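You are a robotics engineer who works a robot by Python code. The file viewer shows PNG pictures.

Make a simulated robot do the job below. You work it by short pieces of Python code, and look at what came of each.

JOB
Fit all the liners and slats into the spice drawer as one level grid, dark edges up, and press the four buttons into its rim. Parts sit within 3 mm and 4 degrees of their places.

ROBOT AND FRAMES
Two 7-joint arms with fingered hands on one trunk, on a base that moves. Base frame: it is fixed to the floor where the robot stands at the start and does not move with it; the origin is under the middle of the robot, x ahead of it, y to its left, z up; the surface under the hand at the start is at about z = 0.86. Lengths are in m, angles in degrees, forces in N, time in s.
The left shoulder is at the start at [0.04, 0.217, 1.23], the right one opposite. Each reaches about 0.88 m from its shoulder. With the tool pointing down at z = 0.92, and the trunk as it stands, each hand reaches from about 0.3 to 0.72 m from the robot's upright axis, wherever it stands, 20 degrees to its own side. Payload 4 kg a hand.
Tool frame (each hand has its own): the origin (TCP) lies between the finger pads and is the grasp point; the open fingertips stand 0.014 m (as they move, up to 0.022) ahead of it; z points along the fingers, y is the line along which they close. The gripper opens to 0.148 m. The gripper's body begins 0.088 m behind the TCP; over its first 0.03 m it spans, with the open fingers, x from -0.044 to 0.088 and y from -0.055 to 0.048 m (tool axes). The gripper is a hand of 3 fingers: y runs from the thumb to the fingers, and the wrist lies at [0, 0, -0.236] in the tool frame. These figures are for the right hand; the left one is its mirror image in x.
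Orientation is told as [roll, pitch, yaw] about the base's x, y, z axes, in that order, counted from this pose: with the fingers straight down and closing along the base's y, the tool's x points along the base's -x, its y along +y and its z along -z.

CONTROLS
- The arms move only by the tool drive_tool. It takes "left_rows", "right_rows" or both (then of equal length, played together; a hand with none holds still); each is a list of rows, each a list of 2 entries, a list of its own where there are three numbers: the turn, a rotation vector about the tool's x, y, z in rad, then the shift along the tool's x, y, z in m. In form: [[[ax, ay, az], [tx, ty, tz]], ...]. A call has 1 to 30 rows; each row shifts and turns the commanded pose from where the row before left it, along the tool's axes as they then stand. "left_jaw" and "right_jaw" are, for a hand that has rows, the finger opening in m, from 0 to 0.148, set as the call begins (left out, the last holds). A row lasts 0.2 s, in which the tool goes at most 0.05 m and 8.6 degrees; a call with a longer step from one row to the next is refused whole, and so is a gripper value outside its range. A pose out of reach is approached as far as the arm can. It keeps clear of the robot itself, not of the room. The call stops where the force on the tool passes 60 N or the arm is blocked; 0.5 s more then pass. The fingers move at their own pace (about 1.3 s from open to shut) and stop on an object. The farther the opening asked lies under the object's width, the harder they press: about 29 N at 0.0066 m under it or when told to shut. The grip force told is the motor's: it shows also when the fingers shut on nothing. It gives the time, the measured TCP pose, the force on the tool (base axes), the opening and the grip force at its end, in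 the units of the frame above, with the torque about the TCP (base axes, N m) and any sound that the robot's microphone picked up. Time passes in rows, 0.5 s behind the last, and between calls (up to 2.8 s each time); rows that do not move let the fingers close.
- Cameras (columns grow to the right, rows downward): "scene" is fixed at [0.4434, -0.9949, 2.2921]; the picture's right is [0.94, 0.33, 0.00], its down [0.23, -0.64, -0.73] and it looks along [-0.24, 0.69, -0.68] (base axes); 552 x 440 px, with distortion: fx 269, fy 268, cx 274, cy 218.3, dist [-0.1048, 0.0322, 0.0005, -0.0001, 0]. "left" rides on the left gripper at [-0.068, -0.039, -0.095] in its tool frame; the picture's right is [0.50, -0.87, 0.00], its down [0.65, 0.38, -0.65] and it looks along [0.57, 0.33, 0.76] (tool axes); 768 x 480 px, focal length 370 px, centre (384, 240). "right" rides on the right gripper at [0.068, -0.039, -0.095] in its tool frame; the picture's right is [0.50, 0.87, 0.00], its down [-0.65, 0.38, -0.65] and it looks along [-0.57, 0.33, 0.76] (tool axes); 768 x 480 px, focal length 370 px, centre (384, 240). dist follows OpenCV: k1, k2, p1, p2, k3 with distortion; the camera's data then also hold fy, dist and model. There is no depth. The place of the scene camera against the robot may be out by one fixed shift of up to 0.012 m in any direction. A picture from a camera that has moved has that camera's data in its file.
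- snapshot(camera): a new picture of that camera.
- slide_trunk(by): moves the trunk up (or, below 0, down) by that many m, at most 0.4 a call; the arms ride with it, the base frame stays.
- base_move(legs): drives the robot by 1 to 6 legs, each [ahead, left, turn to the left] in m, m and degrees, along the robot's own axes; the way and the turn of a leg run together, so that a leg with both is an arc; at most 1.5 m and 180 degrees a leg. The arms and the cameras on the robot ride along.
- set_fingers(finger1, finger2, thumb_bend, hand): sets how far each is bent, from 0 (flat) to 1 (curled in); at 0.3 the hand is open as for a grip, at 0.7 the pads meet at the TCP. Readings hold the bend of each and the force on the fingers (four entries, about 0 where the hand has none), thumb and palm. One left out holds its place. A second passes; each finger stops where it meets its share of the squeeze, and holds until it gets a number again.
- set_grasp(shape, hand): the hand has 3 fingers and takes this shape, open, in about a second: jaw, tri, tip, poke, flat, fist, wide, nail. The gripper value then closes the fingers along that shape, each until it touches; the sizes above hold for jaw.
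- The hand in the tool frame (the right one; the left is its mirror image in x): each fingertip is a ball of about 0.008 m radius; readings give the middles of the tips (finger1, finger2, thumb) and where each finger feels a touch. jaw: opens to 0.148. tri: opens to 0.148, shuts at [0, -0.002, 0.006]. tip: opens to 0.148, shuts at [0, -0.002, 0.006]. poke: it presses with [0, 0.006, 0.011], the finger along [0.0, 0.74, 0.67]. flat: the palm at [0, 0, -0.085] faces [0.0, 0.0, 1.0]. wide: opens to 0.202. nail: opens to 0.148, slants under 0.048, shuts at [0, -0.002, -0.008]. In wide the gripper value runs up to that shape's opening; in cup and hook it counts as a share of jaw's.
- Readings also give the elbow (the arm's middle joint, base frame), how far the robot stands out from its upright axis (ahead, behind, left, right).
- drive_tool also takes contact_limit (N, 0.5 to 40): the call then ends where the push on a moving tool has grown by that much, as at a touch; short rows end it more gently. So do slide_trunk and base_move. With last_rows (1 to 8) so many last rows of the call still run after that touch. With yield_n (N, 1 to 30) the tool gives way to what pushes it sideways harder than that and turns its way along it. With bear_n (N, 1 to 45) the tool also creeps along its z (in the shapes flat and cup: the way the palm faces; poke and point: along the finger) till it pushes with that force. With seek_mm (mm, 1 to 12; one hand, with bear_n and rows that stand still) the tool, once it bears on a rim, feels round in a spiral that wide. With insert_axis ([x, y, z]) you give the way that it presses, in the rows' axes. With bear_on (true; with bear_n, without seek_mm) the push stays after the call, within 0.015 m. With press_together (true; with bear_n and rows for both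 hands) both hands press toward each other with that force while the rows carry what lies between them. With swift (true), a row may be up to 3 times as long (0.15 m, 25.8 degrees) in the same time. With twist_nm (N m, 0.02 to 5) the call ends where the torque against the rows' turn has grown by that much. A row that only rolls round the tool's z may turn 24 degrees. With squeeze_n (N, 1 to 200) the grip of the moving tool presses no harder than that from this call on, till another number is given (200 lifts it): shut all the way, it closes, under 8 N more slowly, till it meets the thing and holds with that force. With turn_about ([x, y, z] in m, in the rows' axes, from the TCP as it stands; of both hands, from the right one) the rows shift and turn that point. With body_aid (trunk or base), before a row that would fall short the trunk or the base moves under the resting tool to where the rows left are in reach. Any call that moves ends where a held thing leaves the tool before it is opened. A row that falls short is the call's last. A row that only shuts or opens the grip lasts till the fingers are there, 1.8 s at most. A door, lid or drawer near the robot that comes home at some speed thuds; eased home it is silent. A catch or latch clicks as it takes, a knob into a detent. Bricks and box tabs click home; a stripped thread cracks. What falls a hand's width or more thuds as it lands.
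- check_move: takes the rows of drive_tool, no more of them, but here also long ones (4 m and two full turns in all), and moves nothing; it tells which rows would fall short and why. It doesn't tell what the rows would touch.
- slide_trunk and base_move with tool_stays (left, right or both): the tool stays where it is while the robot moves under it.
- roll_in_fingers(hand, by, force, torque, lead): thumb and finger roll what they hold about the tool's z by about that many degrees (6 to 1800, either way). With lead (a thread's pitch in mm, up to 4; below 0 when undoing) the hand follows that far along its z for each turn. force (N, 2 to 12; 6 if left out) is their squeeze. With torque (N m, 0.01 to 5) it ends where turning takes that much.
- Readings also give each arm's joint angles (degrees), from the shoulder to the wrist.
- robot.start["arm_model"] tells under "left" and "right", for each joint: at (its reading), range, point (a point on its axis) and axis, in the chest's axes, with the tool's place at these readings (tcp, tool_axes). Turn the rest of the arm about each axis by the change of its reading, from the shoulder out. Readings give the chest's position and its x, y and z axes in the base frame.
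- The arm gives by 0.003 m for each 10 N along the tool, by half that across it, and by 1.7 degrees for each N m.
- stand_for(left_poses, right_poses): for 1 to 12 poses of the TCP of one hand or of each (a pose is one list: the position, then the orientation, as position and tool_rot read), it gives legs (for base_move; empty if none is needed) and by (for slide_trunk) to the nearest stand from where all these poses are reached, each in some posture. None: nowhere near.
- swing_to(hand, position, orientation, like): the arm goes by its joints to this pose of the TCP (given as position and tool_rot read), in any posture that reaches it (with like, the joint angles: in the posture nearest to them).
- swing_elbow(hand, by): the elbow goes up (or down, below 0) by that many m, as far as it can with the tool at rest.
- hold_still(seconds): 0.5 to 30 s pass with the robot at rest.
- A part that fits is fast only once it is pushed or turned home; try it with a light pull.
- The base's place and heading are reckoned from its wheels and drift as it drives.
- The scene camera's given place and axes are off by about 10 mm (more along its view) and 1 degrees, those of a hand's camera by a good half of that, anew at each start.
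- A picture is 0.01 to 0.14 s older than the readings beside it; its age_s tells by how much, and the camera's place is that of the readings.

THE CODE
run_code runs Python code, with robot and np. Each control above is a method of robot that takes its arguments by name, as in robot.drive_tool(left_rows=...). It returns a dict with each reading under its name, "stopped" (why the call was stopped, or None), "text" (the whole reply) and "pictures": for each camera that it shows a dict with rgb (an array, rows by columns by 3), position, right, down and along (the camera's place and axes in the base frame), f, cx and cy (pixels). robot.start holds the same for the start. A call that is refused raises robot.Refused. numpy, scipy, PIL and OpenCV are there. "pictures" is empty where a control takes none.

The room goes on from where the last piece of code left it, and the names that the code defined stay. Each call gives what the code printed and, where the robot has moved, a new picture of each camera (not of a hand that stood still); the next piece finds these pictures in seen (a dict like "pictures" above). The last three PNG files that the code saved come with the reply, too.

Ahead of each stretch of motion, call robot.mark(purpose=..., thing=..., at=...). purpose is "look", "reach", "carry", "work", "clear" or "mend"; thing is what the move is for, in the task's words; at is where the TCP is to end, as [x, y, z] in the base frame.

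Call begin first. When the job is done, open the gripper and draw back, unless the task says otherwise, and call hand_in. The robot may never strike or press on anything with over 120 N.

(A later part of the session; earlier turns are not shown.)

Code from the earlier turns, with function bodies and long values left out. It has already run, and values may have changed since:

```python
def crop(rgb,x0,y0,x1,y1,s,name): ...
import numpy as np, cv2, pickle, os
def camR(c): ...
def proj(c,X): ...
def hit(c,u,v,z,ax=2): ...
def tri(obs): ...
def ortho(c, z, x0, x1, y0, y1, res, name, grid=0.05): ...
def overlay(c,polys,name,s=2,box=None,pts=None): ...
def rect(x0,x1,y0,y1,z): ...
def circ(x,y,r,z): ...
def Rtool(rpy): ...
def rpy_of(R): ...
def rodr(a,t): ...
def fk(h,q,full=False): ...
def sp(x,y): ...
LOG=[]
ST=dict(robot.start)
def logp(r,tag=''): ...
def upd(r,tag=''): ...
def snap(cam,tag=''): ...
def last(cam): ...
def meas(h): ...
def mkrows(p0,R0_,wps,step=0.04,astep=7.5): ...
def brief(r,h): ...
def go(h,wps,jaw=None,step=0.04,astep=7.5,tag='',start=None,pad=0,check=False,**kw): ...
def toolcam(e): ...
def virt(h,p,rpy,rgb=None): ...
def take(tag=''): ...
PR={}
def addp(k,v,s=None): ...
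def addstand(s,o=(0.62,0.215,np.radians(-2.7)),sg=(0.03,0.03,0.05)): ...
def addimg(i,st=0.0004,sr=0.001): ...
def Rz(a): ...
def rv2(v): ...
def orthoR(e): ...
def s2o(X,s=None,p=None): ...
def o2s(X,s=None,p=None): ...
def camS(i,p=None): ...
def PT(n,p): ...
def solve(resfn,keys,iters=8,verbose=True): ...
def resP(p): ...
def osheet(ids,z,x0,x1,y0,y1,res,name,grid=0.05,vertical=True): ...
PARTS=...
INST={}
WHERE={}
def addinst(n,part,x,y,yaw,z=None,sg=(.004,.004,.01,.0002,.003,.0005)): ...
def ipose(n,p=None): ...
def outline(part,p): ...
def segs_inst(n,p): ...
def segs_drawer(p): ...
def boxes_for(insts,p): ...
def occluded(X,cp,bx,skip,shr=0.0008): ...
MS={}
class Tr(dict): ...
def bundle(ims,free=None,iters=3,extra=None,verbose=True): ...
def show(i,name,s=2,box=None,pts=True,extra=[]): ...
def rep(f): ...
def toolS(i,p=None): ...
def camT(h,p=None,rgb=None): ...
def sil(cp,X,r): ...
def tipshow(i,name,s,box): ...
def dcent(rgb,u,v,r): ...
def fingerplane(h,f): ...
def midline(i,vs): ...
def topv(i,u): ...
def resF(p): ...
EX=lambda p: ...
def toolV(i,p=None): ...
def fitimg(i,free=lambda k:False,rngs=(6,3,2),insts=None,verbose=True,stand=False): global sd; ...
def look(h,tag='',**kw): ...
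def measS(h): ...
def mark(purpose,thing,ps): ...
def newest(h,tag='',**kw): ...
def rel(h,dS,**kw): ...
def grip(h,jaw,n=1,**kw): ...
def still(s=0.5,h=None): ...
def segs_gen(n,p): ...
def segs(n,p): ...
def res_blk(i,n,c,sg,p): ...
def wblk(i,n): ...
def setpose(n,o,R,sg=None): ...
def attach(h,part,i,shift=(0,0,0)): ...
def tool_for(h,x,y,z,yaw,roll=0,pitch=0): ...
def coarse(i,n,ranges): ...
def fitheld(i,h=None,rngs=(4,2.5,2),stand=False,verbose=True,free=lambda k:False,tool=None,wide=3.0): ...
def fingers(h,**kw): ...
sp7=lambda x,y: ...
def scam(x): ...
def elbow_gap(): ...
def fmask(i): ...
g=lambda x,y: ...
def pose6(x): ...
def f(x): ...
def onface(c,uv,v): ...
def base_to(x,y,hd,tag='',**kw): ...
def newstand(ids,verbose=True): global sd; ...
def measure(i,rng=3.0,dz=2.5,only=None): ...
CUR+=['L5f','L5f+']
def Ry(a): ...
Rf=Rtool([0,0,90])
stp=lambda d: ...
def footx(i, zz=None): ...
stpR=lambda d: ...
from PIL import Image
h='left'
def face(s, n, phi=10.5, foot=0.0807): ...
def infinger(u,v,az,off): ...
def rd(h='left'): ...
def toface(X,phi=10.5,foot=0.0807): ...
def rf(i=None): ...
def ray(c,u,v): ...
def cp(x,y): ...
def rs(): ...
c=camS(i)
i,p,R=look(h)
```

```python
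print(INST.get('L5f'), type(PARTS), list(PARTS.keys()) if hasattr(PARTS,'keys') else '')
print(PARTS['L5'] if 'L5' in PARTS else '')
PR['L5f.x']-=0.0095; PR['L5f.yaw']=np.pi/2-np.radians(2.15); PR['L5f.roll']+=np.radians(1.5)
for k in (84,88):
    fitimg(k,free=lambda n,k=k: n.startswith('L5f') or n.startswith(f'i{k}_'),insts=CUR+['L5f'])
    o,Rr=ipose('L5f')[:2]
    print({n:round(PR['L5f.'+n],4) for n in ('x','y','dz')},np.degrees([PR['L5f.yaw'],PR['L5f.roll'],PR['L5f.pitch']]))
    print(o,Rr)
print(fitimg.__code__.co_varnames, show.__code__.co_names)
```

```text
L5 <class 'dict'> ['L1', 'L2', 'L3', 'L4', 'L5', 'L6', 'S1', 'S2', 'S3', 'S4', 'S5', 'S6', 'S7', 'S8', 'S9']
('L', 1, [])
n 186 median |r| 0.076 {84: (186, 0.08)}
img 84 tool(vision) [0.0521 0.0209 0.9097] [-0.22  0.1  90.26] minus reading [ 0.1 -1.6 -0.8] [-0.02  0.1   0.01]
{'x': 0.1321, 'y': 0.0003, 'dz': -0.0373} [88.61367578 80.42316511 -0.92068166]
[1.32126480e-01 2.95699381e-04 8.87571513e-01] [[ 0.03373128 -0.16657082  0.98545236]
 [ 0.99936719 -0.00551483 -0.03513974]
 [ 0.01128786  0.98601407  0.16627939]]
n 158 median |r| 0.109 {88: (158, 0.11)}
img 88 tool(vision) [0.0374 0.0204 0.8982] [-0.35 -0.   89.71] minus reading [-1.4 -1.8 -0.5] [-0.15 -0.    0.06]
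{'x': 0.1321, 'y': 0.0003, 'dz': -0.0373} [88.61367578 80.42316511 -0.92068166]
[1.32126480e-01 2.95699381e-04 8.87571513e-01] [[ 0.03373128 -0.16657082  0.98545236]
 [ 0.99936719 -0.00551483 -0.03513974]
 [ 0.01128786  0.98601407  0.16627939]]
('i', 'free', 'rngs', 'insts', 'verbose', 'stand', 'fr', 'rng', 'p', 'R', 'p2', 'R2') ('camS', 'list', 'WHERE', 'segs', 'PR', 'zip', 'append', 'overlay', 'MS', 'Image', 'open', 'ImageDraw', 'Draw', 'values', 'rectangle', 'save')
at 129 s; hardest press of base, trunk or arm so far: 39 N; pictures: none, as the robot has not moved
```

```python
import dis
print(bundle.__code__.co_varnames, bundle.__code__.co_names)
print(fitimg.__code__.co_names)
print(type(MS), list(MS.keys())[-5:], type(WHERE), list(WHERE.items())[-3:])
ids=[77,79,80,84,88]
for k in ids:
    fitimg(k,insts=CUR+['L5f'],rngs=(3,2,1.5))
f=bundle(ids,free=lambda n: n.startswith('L5f') or any(n.startswith(f'i{k}_') for k in ids))
o,Rr=ipose('L5f')[:2]; print(o,Rr)
show(84,'/tmp/a.png'); show(80,'/tmp/b.png',s=4,box=(360,100,700,330))
```

```text
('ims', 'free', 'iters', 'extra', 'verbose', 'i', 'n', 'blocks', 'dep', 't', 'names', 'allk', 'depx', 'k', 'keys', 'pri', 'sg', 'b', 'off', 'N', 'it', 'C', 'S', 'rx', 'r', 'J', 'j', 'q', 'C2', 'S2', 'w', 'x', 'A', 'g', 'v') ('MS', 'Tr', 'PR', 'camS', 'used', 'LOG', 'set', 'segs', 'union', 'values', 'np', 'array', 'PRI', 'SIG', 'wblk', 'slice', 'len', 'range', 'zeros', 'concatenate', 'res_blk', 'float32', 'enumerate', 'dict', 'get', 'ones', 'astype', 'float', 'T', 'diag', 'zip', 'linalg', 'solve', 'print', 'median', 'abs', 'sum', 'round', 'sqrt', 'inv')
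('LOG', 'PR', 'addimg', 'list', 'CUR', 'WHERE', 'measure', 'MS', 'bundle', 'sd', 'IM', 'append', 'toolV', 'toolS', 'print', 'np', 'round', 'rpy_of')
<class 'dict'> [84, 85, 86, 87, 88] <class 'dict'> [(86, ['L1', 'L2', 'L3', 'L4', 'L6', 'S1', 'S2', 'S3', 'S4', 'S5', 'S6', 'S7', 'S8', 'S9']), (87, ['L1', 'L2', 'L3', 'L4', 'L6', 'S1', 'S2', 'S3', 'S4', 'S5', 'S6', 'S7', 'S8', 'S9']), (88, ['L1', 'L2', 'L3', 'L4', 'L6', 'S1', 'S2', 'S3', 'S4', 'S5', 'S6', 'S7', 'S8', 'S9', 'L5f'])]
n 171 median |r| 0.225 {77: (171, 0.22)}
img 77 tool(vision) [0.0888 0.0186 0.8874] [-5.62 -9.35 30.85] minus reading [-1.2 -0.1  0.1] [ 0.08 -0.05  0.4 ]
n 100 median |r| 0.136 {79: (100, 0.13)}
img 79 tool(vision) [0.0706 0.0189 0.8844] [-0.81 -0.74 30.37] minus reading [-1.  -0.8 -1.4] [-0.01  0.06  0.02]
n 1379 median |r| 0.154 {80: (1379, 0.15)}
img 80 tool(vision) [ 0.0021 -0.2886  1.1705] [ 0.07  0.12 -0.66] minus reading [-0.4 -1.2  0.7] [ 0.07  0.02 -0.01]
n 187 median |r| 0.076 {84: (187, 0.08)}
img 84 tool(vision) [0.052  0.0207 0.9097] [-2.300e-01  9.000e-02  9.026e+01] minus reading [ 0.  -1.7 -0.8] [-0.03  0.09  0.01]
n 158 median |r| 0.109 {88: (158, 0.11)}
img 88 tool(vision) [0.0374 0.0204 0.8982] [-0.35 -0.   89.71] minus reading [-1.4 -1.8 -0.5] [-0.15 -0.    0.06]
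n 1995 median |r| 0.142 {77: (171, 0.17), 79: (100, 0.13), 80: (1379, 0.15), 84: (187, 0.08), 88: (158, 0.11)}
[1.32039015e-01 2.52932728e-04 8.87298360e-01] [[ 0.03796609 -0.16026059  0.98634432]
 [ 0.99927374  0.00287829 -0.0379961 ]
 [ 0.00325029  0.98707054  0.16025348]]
at 129 s; hardest press of base, trunk or arm so far: 39 N; pictures: a.png, b.png
```

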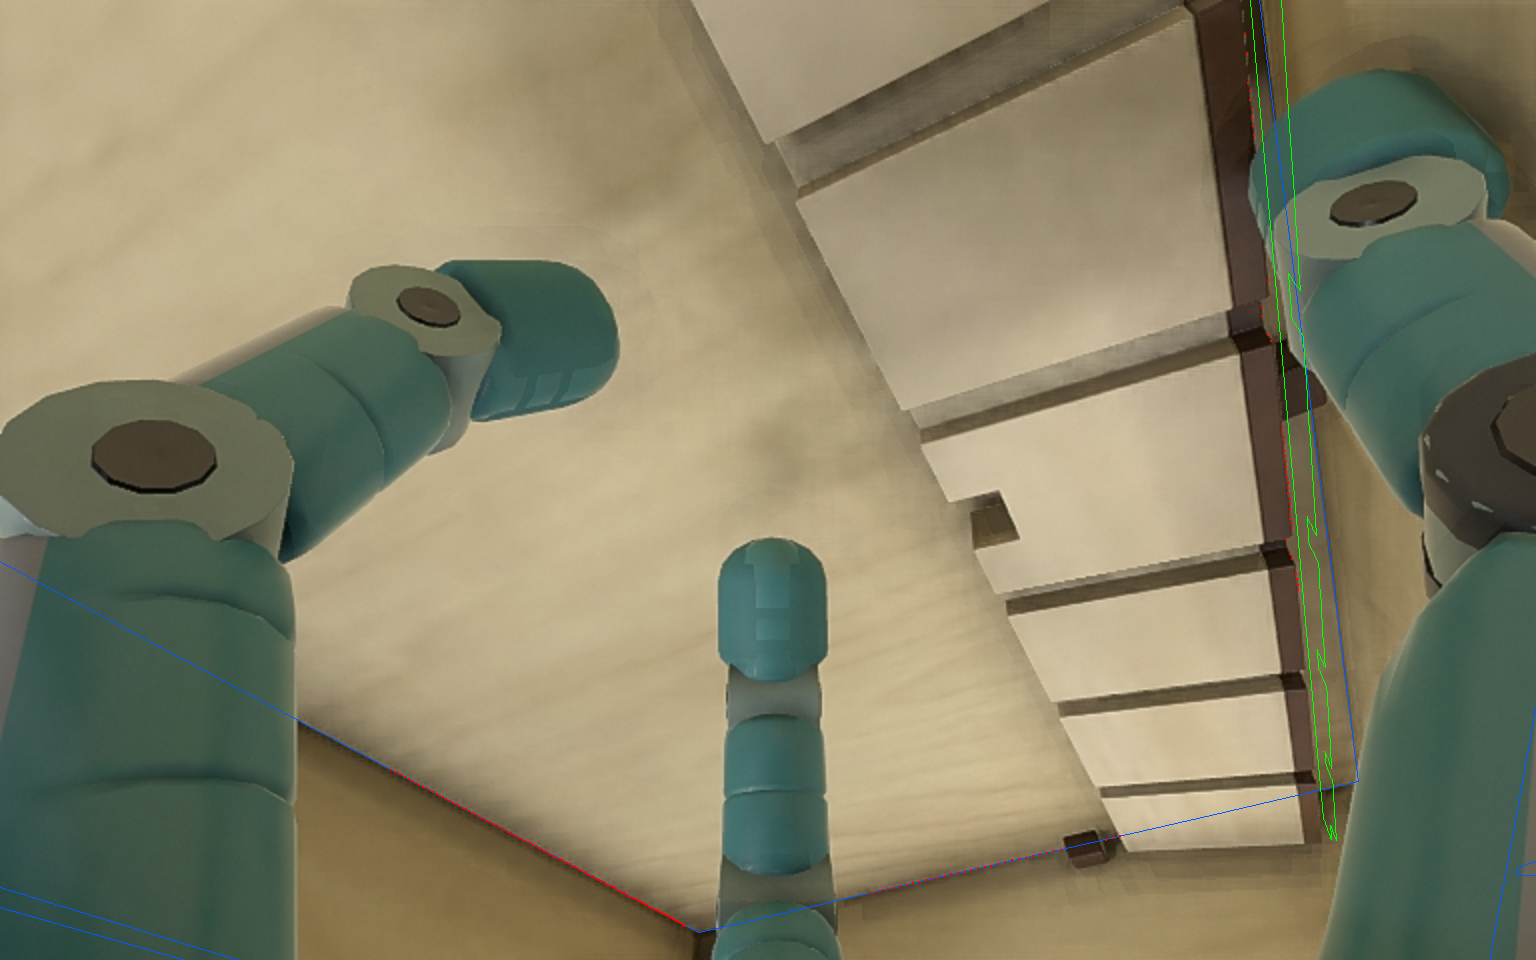

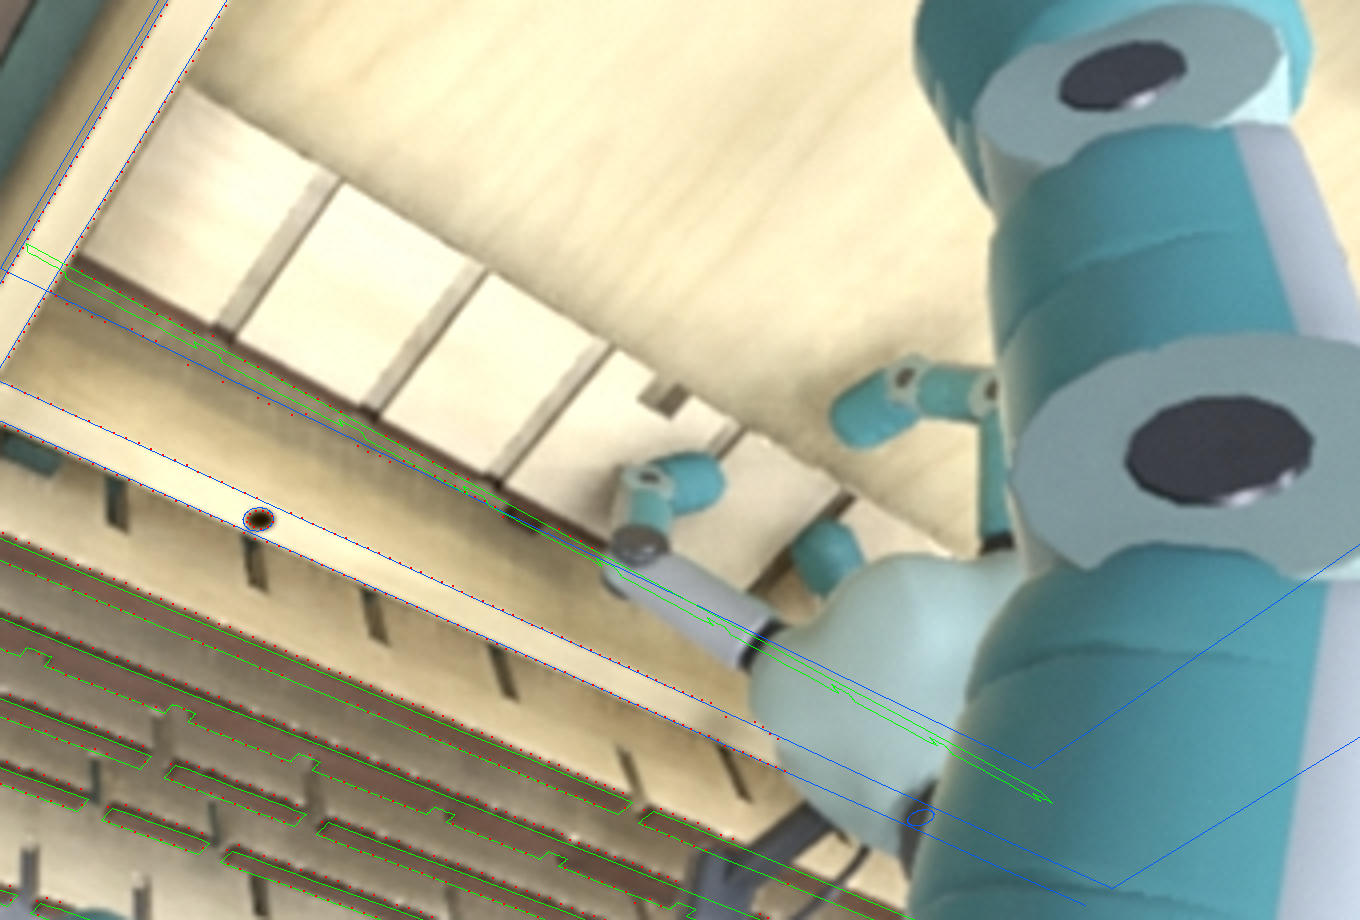

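```python
from scipy.optimize import least_squares
from scipy.spatial.transform import Rotation as Rot
g=0.00465
pts=[((768,143),0,0.0459+g),((796,203),0,0.0459-g),((901,409),0,-0.0081+g),((921,445),0,-0.0081-g),((950,502),0,-0.030),((974,549),0,-0.046),
((997,594),0,-0.0683+g),((1008,615),0,-0.0683-g),((1052,702),0,-0.1201+g),((1059,717),0,-0.1201-g),((1096,786),0,-0.176+g),((1101,797),0,-0.176-g),((1127,851),0,-0.2266),
((1268,297),.06,-0.0081+g+.0007),((1276,343),.06,-0.0081-g-.0007),((1287,538),.06,-0.0683+g+.0007),((1293,563),.06,-0.0683-g-.0007),((1302,671),.06,-0.1201+g+.0007),((1306,687),.06,-0.1201-g-.0007),((1313,770),.06,-0.176+g+.0007),((1315,783),.06,-0.176-g-.0007),((1321,843),.06,-0.2266)]
c84=camS(84)
c79=camS(79)
pts79=[((304,231),0,0.0459-g),((448,233),0,-0.0081+g),((479,234),0,-0.0081-g),((532,235),0,-0.030),((220,18),.06,0.0459+g+.0007),((267,19),.06,0.0459-g-.0007),((496,27),.06,-0.0081+g+.0007),((540,28),.06,-0.0081-g-.0007)]
def LP(x,s,y,n):
    Rm=Rot.from_euler('yxz',[-x[3],x[4],x[5]]).as_matrix()
    return x[:3]+Rm@np.array([s,y,n])
def res(x):
    r=[]
    for uv,s,y in pts: r+=list(proj(c84,LP(x,s,y,0.012))-(np.array(uv)/2-0.25))
    for uv,s,y in pts79: r+=list(0.5*(proj(c79,LP(x,s,y,0.012))-np.array(uv)))
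    return np.array(r)
so=least_squares(res,[0.071,0,0.8712,0.16,0,-0.037],loss='soft_l1')
x=so.x; print(x[:3],np.degrees(x[3:]),np.round(np.abs(res(x)).mean(),2))
for s,y,n in [(0,-.236,0),(0,0,0),(0,.236,0),(.06,-.2392,0),(.06,-.038,0),(.06,.2392,0),(.06,.2392,.007),(.06,.02,.012),(0.01,.2392,0),(0.01,.2392,0.007),(.06,-.2392,.007)]:
    print(s,y,n,np.round(LP(x,s,y,n),4))
```

```text
[0.0700479  0.00226838 0.87022175] [ 9.2424104  -0.10445466 -2.23621012] 1.26
0 -0.236 0 [ 0.0608 -0.2336  0.8707]
0 0 0 [0.07   0.0023 0.8702]
0 0.236 0 [0.0793 0.2381 0.8698]
0.06 -0.2392 0 [ 0.1199 -0.239   0.8803]
0.06 -0.038 0 [ 0.1277 -0.038   0.8799]
0.06 0.2392 0 [0.1386 0.239  0.8794]
0.06 0.2392 0.007 [0.1374 0.239  0.8863]
0.06 0.02 0.012 [0.1281 0.0201 0.8917]
0.01 0.2392 0 [0.0892 0.2409 0.8714]
0.01 0.2392 0.007 [0.0881 0.241  0.8783]
0.06 -0.2392 0.007 [ 0.1188 -0.239   0.8872]
at 129 s; hardest press of base, trunk or arm so far: 39 N; pictures: none, as the robot has not moved
```

```python
tb=np.array([0,-0.0895,0.003])
Rb=Ry(8)@Rf
pt=np.array([0.1328,0.024,0.8950])-Rb@tb
print(pt,p)
mark('mend','fallen long liner',pt)
r=go(h,[(pt,Rb,0.006)],start=(p,R),astep=3,pad=1)
rd()
i,p,R=look(h); rs()
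```

```text
[0.04458853 0.024      0.9104268 ] [0.03723891 0.02030292 0.89807563]
t 130.8 left [0.6667, 0.2449, 0.9119] [8.2, -0.2, 87.0] F [-2.9, -0.1, 3.5] T [-0.02, -0.24, 0.0] w 0.0965 gf 3.3 q [84.2, 17.8, -97.5, 86.8, -118.6, 100.4, 38.5] chest z 1.2357 stopped: None
    left joints allow a turn about the tool's z of: [210.0, -160.0]
    hardest press of base, trunk or arm so far: 39 N
    stops so far: 4
tips [[-0.0295, 0.0167, 0.0059], [0.029, 0.0169, 0.0064], [-0.0003, -0.0904, 0.0008]] w 0.0965 ff [0.0, 0.1, 0.0, 0.1, 7.6, 0.0] bend [0.56, 0.56, 0.32]
left_touch: [-, -, [-0.0003, -0.0947, 0.0046]]
n 253 median |r| 0.312 {89: (253, 0.31)}
img 89 tool(vision) [0.0417 0.0257 0.9107] [ 8.1  -0.15 90.23] minus reading [-0.  -1.  -1.2] [-0.1   0.05  0.18]
tip [0.0243 0.0552 0.9073]
tip [ 0.0242 -0.0033  0.9067]
tip [0.1311 0.0264 0.8972]
touch [0.1348 0.0264 0.8928]
at 131 s; hardest press of base, trunk or arm so far: 39 N; pictures: scene, left
```

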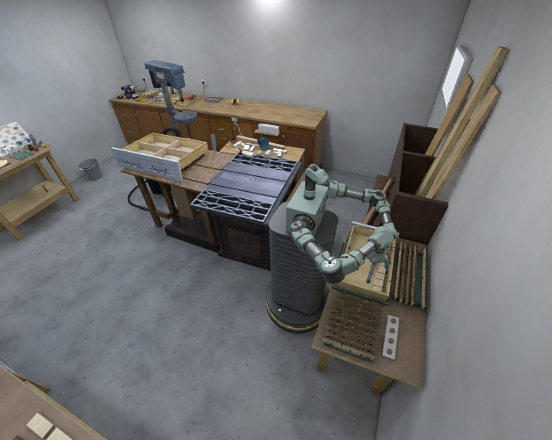

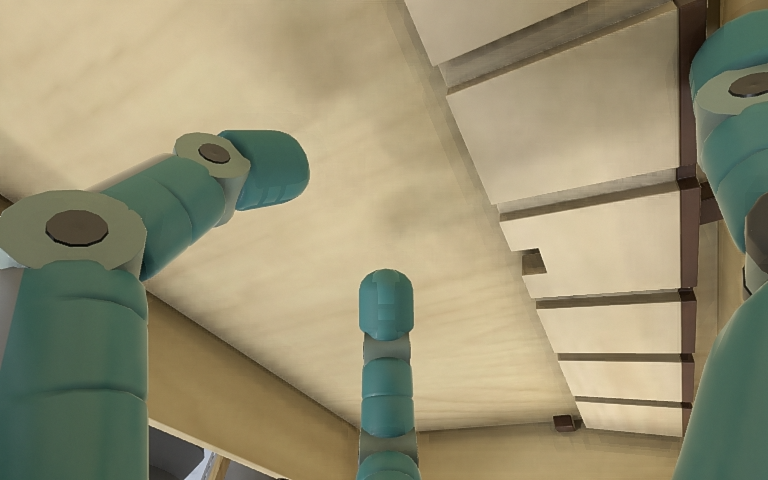

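```python
mark('mend','fallen long liner',p+np.array([-0.012,0,-0.005]))
r=go(h,[(p+np.array([-0.001,0,-0.003]),R,0.0015),(p+np.array([-0.012,0,-0.007]),R,0.0012)],start=(p,R),bear_n=8)
rd()
i,p,R=look(h); rs()
```

```text
t 134.0 left [0.6576, 0.2448, 0.9097] [7.1, -0.2, 87.3] F [1.4, 0.5, 10.0] T [-0.04, -0.82, 0.04] w 0.0897 gf 4.8 q [83.8, 18.6, -97.3, 90.1, -120.0, 99.7, 41.6] chest z 1.2358 stopped: None
    left joints allow a turn about the tool's z of: [210.0, -160.0]
    hardest press of base, trunk or arm so far: 39 N
    stops so far: 4
tips [[-0.0295, 0.0167, 0.0059], [0.029, 0.0169, 0.0064], [-0.0002, -0.0836, 0.0051]] w 0.0897 ff [0.0, 0.1, 0.0, 0.0, 9.7, 0.0] bend [0.56, 0.56, 0.32]
left_touch: [-, -, [0.0, -0.0837, 0.0096]]
n 250 median |r| 0.321 {90: (250, 0.32)}
img 90 tool(vision) [0.034  0.0249 0.9095] [ 7.04 -0.12 90.24] minus reading [ 1.3 -1.3 -0.2] [-0.06  0.08 -0.11]
tip [0.0165 0.0543 0.9057]
tip [ 0.0165 -0.0042  0.9051]
tip [0.1163 0.0254 0.8942]
touch [0.1159 0.0252 0.8897]
at 134 s; hardest press of base, trunk or arm so far: 39 N; pictures: scene, left
```

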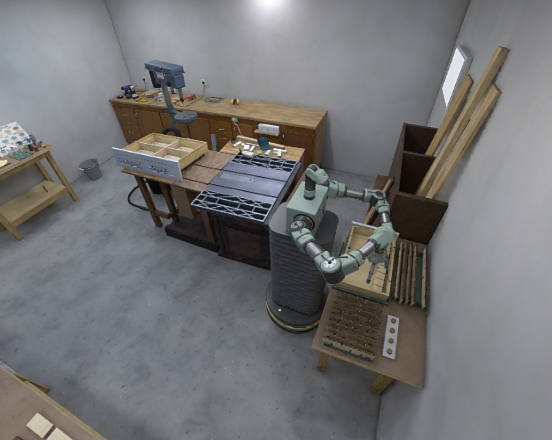

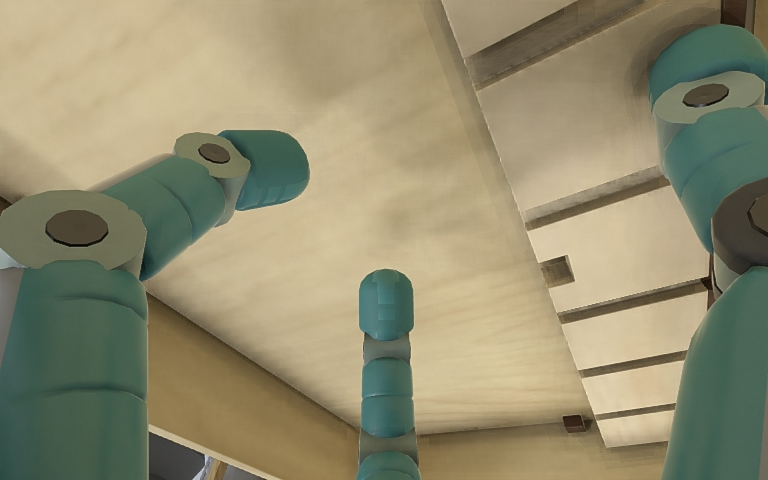

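```python
XL=x.copy()
def tipsT(r,z=0.006): # left hand: finger1, finger2, thumb
    return np.array([[-0.866*r,0.5*r,z],[0.866*r,0.5*r,z],[0,-r,z]])
def pose3(thumb,yaw,dz1,dz2,T):
    # pose with the thumb ball at `thumb`, finger1/finger2 balls dz1/dz2 higher
    def f(v):
        Rm=Rot.from_rotvec([v[0],v[1],0]).as_matrix()@Rtool([0,0,yaw])
        return [(Rm@(T[0]-T[2]))[2]-dz1,(Rm@(T[1]-T[2]))[2]-dz2]
    v=least_squares(f,[0,0]).x
    Rm=Rot.from_rotvec([v[0],v[1],0]).as_matrix()@Rtool([0,0,yaw])
    return np.array(thumb)-Rm@T[2],Rm
T=tipsT(0.075)
pt,Rt=pose3([0.1285,-0.107,0.903],112,-0.001,-0.004,T)
print(pt,rpy_of(Rt),[np.round(pt+Rt@t,4) for t in T])
mark('mend','fallen long liner',pt)
r=robot.set_grasp(shape='jaw',hand='left'); upd(r); brief(r,h)
p,R=measS(h)
wp=[(p+np.array([0,0,0.010]),R),(pt,Rt)]
print(go(h,wp,start=(p,R),check=True))
```

```text
[ 0.05889946 -0.13524913  0.90733025] [ -1.27368413  -1.32334582 112.01471024] [array([-1.00e-04, -8.89e-02,  9.02e-01]), array([ 0.0485, -0.2093,  0.899 ]), array([ 0.1285, -0.107 ,  0.903 ])]
t 134.9 left [0.6571, 0.2441, 0.9092] [7.2, -0.2, 87.2] F [0.0, -0.1, 9.1] T [-0.06, -0.7, 0.0] w 0.1476 gf 0.0 q [83.8, 18.6, -97.3, 90.1, -119.9, 99.8, 41.7] chest z 1.2356 stopped: None
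    hardest press of base, trunk or arm so far: 39 N
    stops so far: 4
6 every row is in reach
left fingertips at the last pose, as now bent (base frame): [[0.613, 0.136, 0.899], [0.658, 0.004, 0.895], [0.755, 0.11, 0.898]]
{'stopped': None, 'text': 'every row is in reach\nleft fingertips at the last pose, as now bent (base frame): [[0.613, 0.136, 0.899], [0.658, 0.004, 0.895], [0.755, 0.11, 0.898]]', 'every row is in reach': '', 'left fingertips at the last pose, as now bent (base frame)': [[0.613, 0.136, 0.899], [0.658, 0.004, 0.895], [0.755, 0.11, 0.898]], 'pictures': {}}
at 135 s; hardest press of base, trunk or arm so far: 39 N; pictures: scene, left
```

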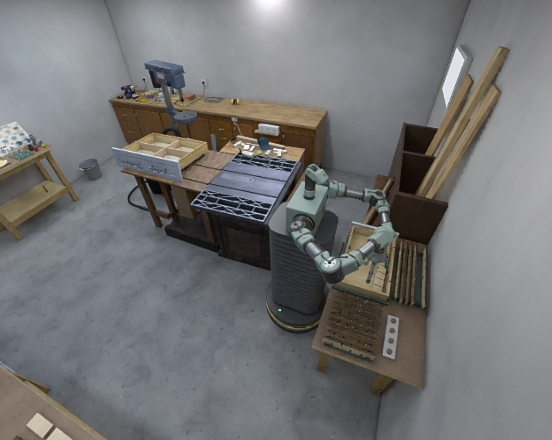

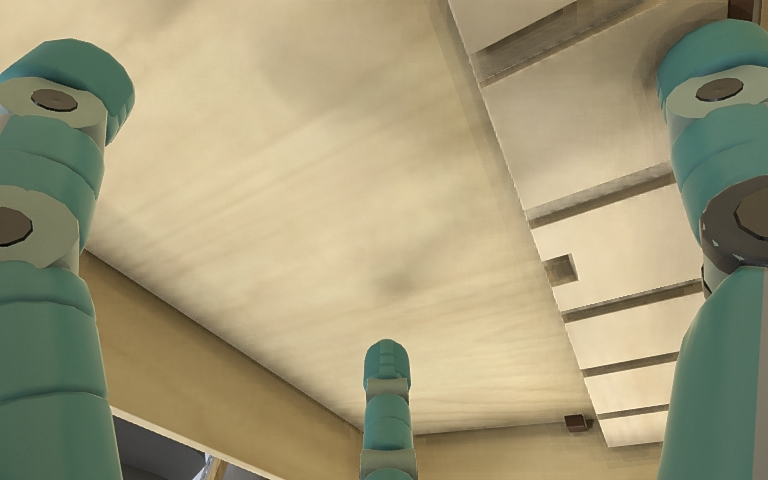

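```python
wp=[(p+np.array([0,0,0.012]),R),(pt+np.array([-0.002,0,0.004]),Rt)]
r=go(h,wp,start=(p,R),jaw=0.134)
rd()
i,p,R=look(h); rs()
```

```text
t 136.8 left [0.6715, 0.0831, 0.9056] [0.2, -1.8, 108.8] F [0.9, -0.1, 0.6] T [0.02, -0.04, -0.02] w 0.1337 gf 0.1 q [82.4, -6.7, -96.2, 66.5, -125.7, 100.8, 65.2] chest z 1.2352 stopped: None
    left joints allow a turn about the tool's z of: [240.0, -120.0]
    hardest press of base, trunk or arm so far: 39 N
    stops so far: 4
tips [[-0.0645, 0.0378, 0.0055], [0.0649, 0.0364, 0.0062], [0.0005, -0.0754, 0.0053]] w 0.1337 ff [0.0, 0.0, 0.1, 0.0, 0.5, 0.0] bend [0.34, 0.34, 0.34]
left_touch: [-, -, [-0.0003, -0.0733, 0.0131]]
n 324 median |r| 0.195 {91: (324, 0.19)}
img 91 tool(vision) [ 0.0541 -0.1352  0.9058] [  0.27  -1.88 111.91] minus reading [-1.  -0.6  0.2] [ 0.07 -0.08  0.06]
tip [-0.0051 -0.0893  0.9026]
tip [ 0.0445 -0.2088  0.8977]
tip [ 0.1242 -0.1073  0.9001]
touch [ 0.1218 -0.1072  0.8924]
at 137 s; hardest press of base, trunk or arm so far: 39 N; pictures: scene, left
```

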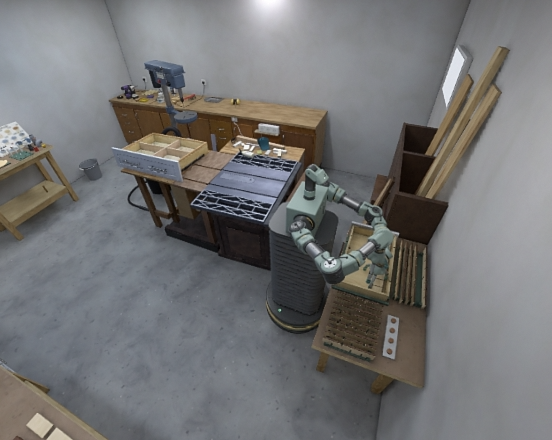

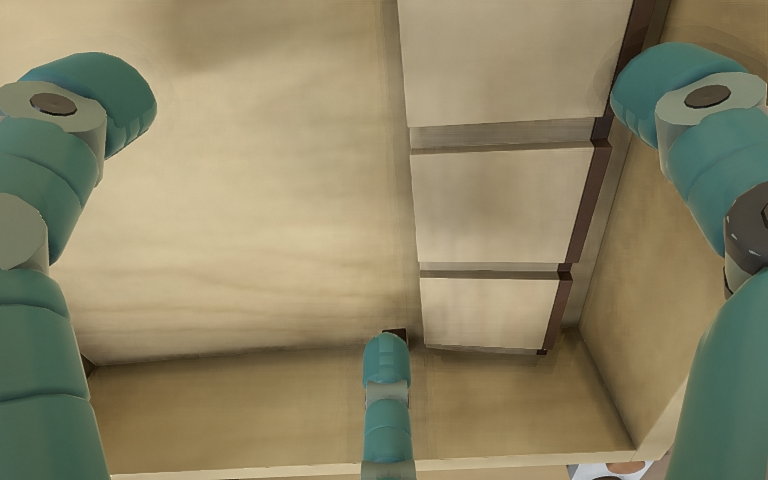

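```python
c=camS(i)
print('bottom edge',[np.round(hit(c,*uv,0.8830),4) for uv in [(408,127),(411,154),(419,262),(420,278),(425,346)]])
print('top edge',[np.round(hit(c,*uv,0.8917),4) for uv in [(610,147),(580,262),(572,280),(553,349)]])
T=np.array(ST['left_fingertips'])
pa,Ra=pose3([0.1308,-0.107,0.8995],110.5,-0.001,-0.0045,T)
pb,Rb=pose3([0.1312,-0.107,0.8855],110.5,-0.001,-0.0045,T)
print([np.round(pb+Rb@t,4) for t in T])
mark('mend','fallen long liner',pb)
r=go(h,[(pa,Ra,0.008),(pb,Rb,0.003)],start=(p,R),contact_limit=5)
rd()
i,p,R=look(h); rs()
```

```text
bottom edge [array([ 0.0644, -0.1134,  0.883 ]), array([ 0.0644, -0.1226,  0.883 ]), array([ 0.0625, -0.1708,  0.883 ]), array([ 0.0621, -0.1801,  0.883 ]), array([ 0.0601, -0.2293,  0.883 ])]
top edge [array([ 0.1223, -0.1245,  0.8917]), array([ 0.122 , -0.171 ,  0.8917]), array([ 0.1206, -0.1804,  0.8917]), array([ 0.1196, -0.2268,  0.8917])]
[array([ 0.0024, -0.0857,  0.8845]), array([ 0.0491, -0.2064,  0.881 ]), array([ 0.1312, -0.107 ,  0.8855])]
t 138.6 left [0.677, 0.0859, 0.8912] [-1.4, -1.1, 107.5] F [-1.9, -0.6, 0.9] T [0.06, -0.15, 0.08] w 0.1335 gf 0.1 q [81.1, -6.7, -97.2, 65.7, -127.2, 98.4, 64.8] chest z 1.2355 stopped: None
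    left joints allow a turn about the tool's z of: [240.0, -120.0]
    hardest press of base, trunk or arm so far: 39 N
    stops so far: 4
tips [[-0.0645, 0.0378, 0.0055], [0.0649, 0.0364, 0.0062], [0.0, -0.074, 0.0063]] w 0.1335 ff [0.0, 0.0, 0.0, 0.1, 4.1, 0.0] bend [0.34, 0.34, 0.34]
left_touch: [-, -, [0.0023, -0.0775, 0.0059]]
n 158 median |r| 0.316 {92: (158, 0.32)}
img 92 tool(vision) [ 0.0617 -0.1332  0.8915] [ -1.42  -1.   110.66] minus reading [ 1.2 -1.7  0.3] [-0.02  0.1   0.11]
tip [ 0.0037 -0.086   0.8862]
tip [ 0.0506 -0.2066  0.8832]
tip [ 0.131 -0.107  0.887]
touch [ 0.1351 -0.1079  0.8874]
at 139 s; hardest press of base, trunk or arm so far: 39 N; pictures: scene, left
```

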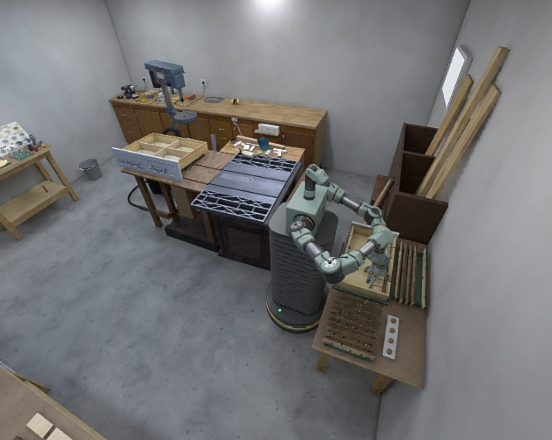

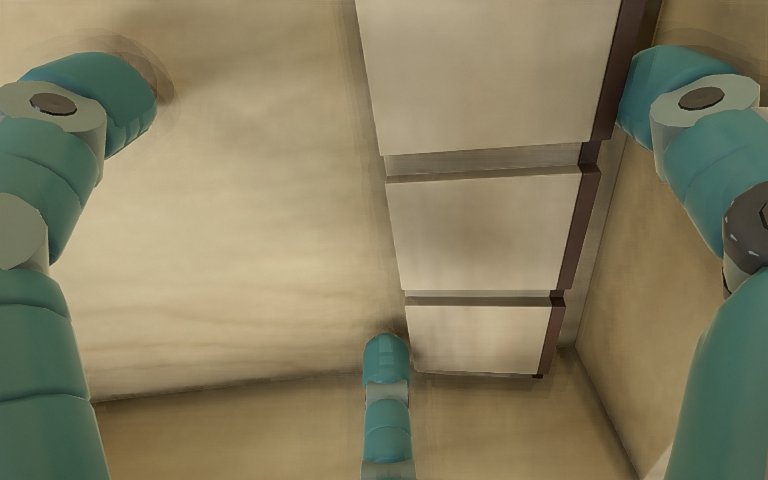

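```python
T=tipsT(0.075); T[:2]=np.array(ST['left_fingertips'])[:2]
pa,Ra=pose3([0.1310,-0.107,0.8850],110.6,-0.001,-0.0045,T)
pb,Rb=pose3([0.1305,-0.107,0.8835],117,-0.0,-0.003,T)
print([np.round(pb+Rb@t,4) for t in T])
mark('mend','fallen long liner',pb)
r=go(h,[(pa,Ra,0.003),(pb,Rb,0.002)],start=(p,R),contact_limit=15,astep=1.5)
rd()
i,p,R=look(h); rs()
```

```text
[array([ 7.000e-04, -1.007e-01,  8.835e-01]), array([ 0.0607, -0.2154,  0.8805]), array([ 0.1305, -0.107 ,  0.8835])]
t 140.5 left [0.6784, 0.0774, 0.8877] [-0.6, -1.2, 113.1] F [-2.4, 1.5, 3.6] T [-0.03, -0.09, -0.41] w 0.1342 gf 0.2 q [80.3, -8.4, -96.5, 62.2, -127.1, 98.8, 68.3] chest z 1.2355 stopped: None
    left joints allow a turn about the tool's z of: [240.0, -120.0]
    hardest press of base, trunk or arm so far: 39 N
    stops so far: 4
tips [[-0.0645, 0.0378, 0.0055], [0.062, 0.0396, 0.0057], [0.0003, -0.0763, 0.0052]] w 0.1342 ff [0.0, 4.6, 0.1, 0.1, 5.3, 0.0] bend [0.34, 0.34, 0.34]
left_touch: [-, [0.0662, 0.035, 0.0049], [-0.0005, -0.0759, 0.0044]]
n 146 median |r| 0.396 {93: (146, 0.39)}
img 93 tool(vision) [ 0.0627 -0.1412  0.8874] [ -0.65  -1.07 116.2 ] minus reading [ 0.3 -1.4 -0.3] [-0.05  0.13  0.05]
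tip [ 3.000e-04 -9.990e-02  8.827e-01]
tip [ 0.0545 -0.2142  0.8801]
tip [ 0.1313 -0.1077  0.8831]
touch [ 0.0605 -0.216   0.8809]
touch [ 0.1306 -0.1072  0.8839]
at 140 s; hardest press of base, trunk or arm so far: 39 N; pictures: scene, left
```

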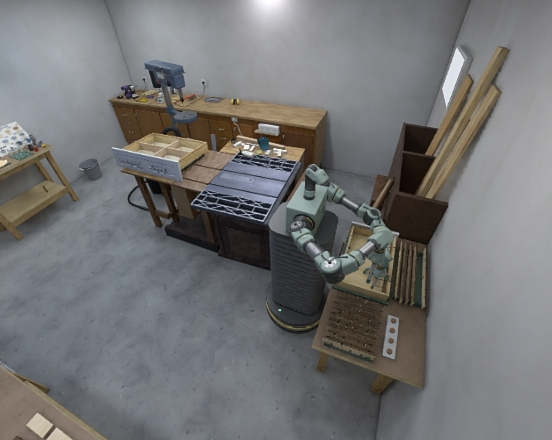

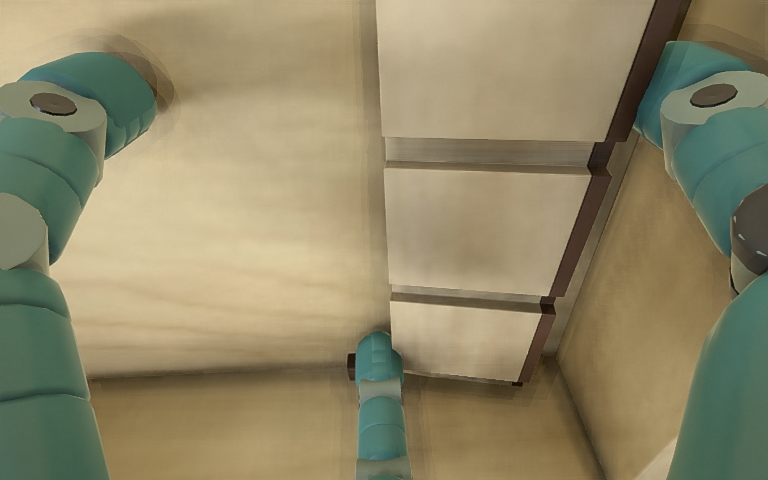

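```python
c=camS(i)
print('bottom edge',[np.round(hit(c,*uv,0.8830),4) for uv in [(376,0),(382,136),(384,168),(389,283),(390,301)]])
pc,Rc=pose3([0.1305,-0.107,0.8835],123,0.001,-0.003,T)
mark('mend','fallen long liner',pc)
r=go(h,[(pc,Rc,0.003)],start=(pb,Rb),contact_limit=15,astep=1.5)
rd()
i,p,R=look(h); rs()
```

```text
bottom edge [array([ 0.0653, -0.0829,  0.883 ]), array([ 0.0641, -0.113 ,  0.883 ]), array([ 0.0639, -0.1224,  0.883 ]), array([ 0.0621, -0.1686,  0.883 ]), array([ 0.0618, -0.1783,  0.883 ])]
t 142.1 left [0.6779, 0.0715, 0.8894] [0.0, -1.8, 117.1] F [-7.7, 5.8, 1.2] T [-0.03, 0.02, -1.34] w 0.1337 gf 0.2 q [80.2, -10.2, -96.1, 58.4, -126.5, 99.7, 69.6] chest z 1.236 stopped: None
    left joints allow a turn about the tool's z of: [240.0, -110.0]
    hardest press of base, trunk or arm so far: 39 N
    stops so far: 4
tips [[-0.0645, 0.0378, 0.0055], [0.0583, 0.0428, 0.0065], [-0.0002, -0.0779, 0.005]] w 0.1337 ff [0.1, 15.4, 0.0, 0.0, 7.4, 0.0] bend [0.34, 0.35, 0.34]
left_touch: [-, [0.0609, 0.039, 0.0033], [-0.0029, -0.0722, 0.0057]]
n 162 median |r| 0.416 {94: (162, 0.41)}
img 94 tool(vision) [ 0.0636 -0.1474  0.8881] [-1.0000e-02 -1.7500e+00  1.2012e+02] minus reading [ 1.4 -1.6 -1.3] [-0.01  0.05 -0.03]
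tip [-0.0016 -0.1105  0.8846]
tip [ 0.0557 -0.2191  0.8799]
tip [ 0.1308 -0.108   0.8832]
touch [ 0.0603 -0.2196  0.883 ]
touch [ 0.1245 -0.1085  0.8825]
at 142 s; hardest press of base, trunk or arm so far: 39 N; pictures: scene, left
```

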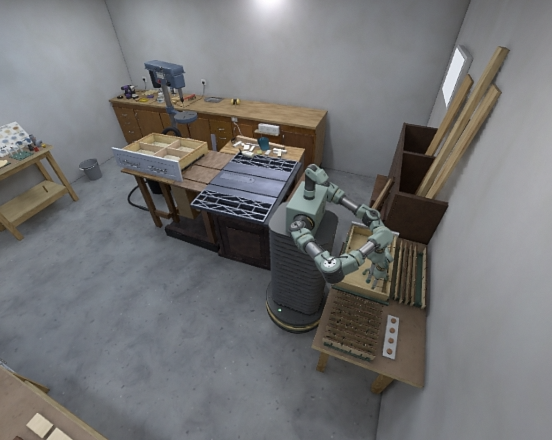

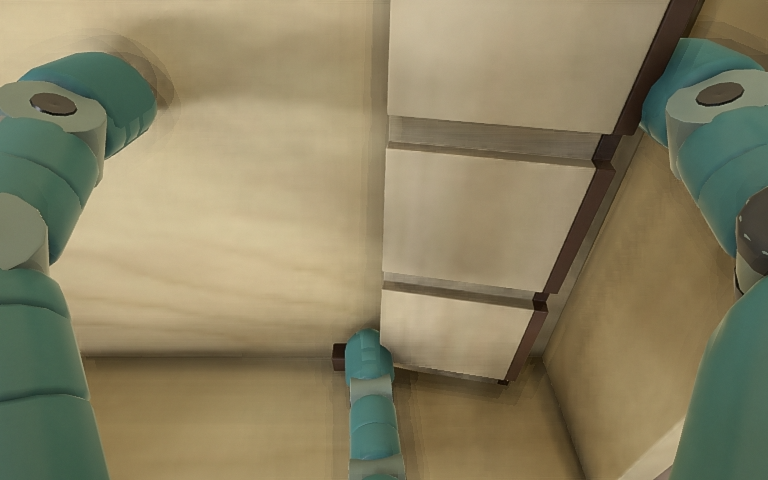

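```python
c=camS(i)
print('bottom edge',[np.round(hit(c,*uv,0.8830),4) for uv in [(390,0),(387,114),(386,148),(383,271),(382,289)]])
pd=pc+np.array([0.0035,0.006,0])
mark('mend','fallen long liner',pd)
r=go(h,[(pd,Rc,0.002)],start=(pc,Rc),contact_limit=20,astep=1.5)
rd()
i,p,R=look(h); rs()
```

```text
bottom edge [array([ 0.0651, -0.0892,  0.883 ]), array([ 0.0644, -0.1136,  0.883 ]), array([ 0.064 , -0.1229,  0.883 ]), array([ 0.0627, -0.1693,  0.883 ]), array([ 0.0622, -0.1784,  0.883 ])]
t 143.6 left [0.6815, 0.0745, 0.8886] [0.0, -2.0, 116.3] F [-10.3, 2.9, 1.5] T [-0.02, -0.03, -1.66] w 0.135 gf 0.0 q [80.2, -10.0, -96.3, 58.1, -126.3, 99.6, 68.4] chest z 1.235 stopped: None
    left joints allow a turn about the tool's z of: [240.0, -110.0]
    hardest press of base, trunk or arm so far: 39 N
    stops so far: 4
tips [[-0.0645, 0.0378, 0.0055], [0.0692, 0.0397, 0.0038], [-0.0001, -0.0735, 0.006]] w 0.135 ff [0.0, 18.3, 0.1, 0.0, 9.5, 0.0] bend [0.34, 0.31, 0.33]
left_touch: [-, [0.0713, 0.036, 0.0027], [-0.0018, -0.0692, 0.0063]]
n 149 median |r| 0.127 {95: (149, 0.13)}
img 95 tool(vision) [ 0.0657 -0.1443  0.8877] [-4.0000e-02 -1.9800e+00  1.1927e+02] minus reading [ 0.1 -1.7 -0.9] [-0.04  0.02 -0.08]
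tip [ 0.0011 -0.1064  0.8844]
tip [ 0.0648 -0.2239  0.8814]
tip [ 0.1296 -0.1081  0.8817]
touch [ 0.0691 -0.224   0.8825]
touch [ 0.1251 -0.1087  0.8815]
at 144 s; hardest press of base, trunk or arm so far: 39 N; pictures: scene
```

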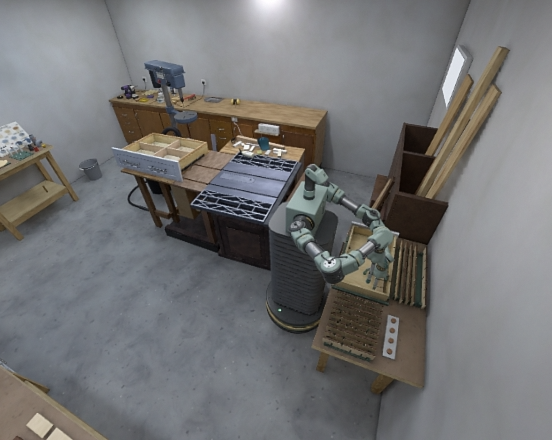

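```python
Image.fromarray(LOG[i]['rgb']).resize((1536,960),Image.BICUBIC).save('/tmp/a.png')
b=snap('right'); crop(b['rgb'],340,40,768,400,3,'/tmp/b.png')
```

```text
at 144 s; hardest press of base, trunk or arm so far: 39 N; pictures: a.png, b.png
```

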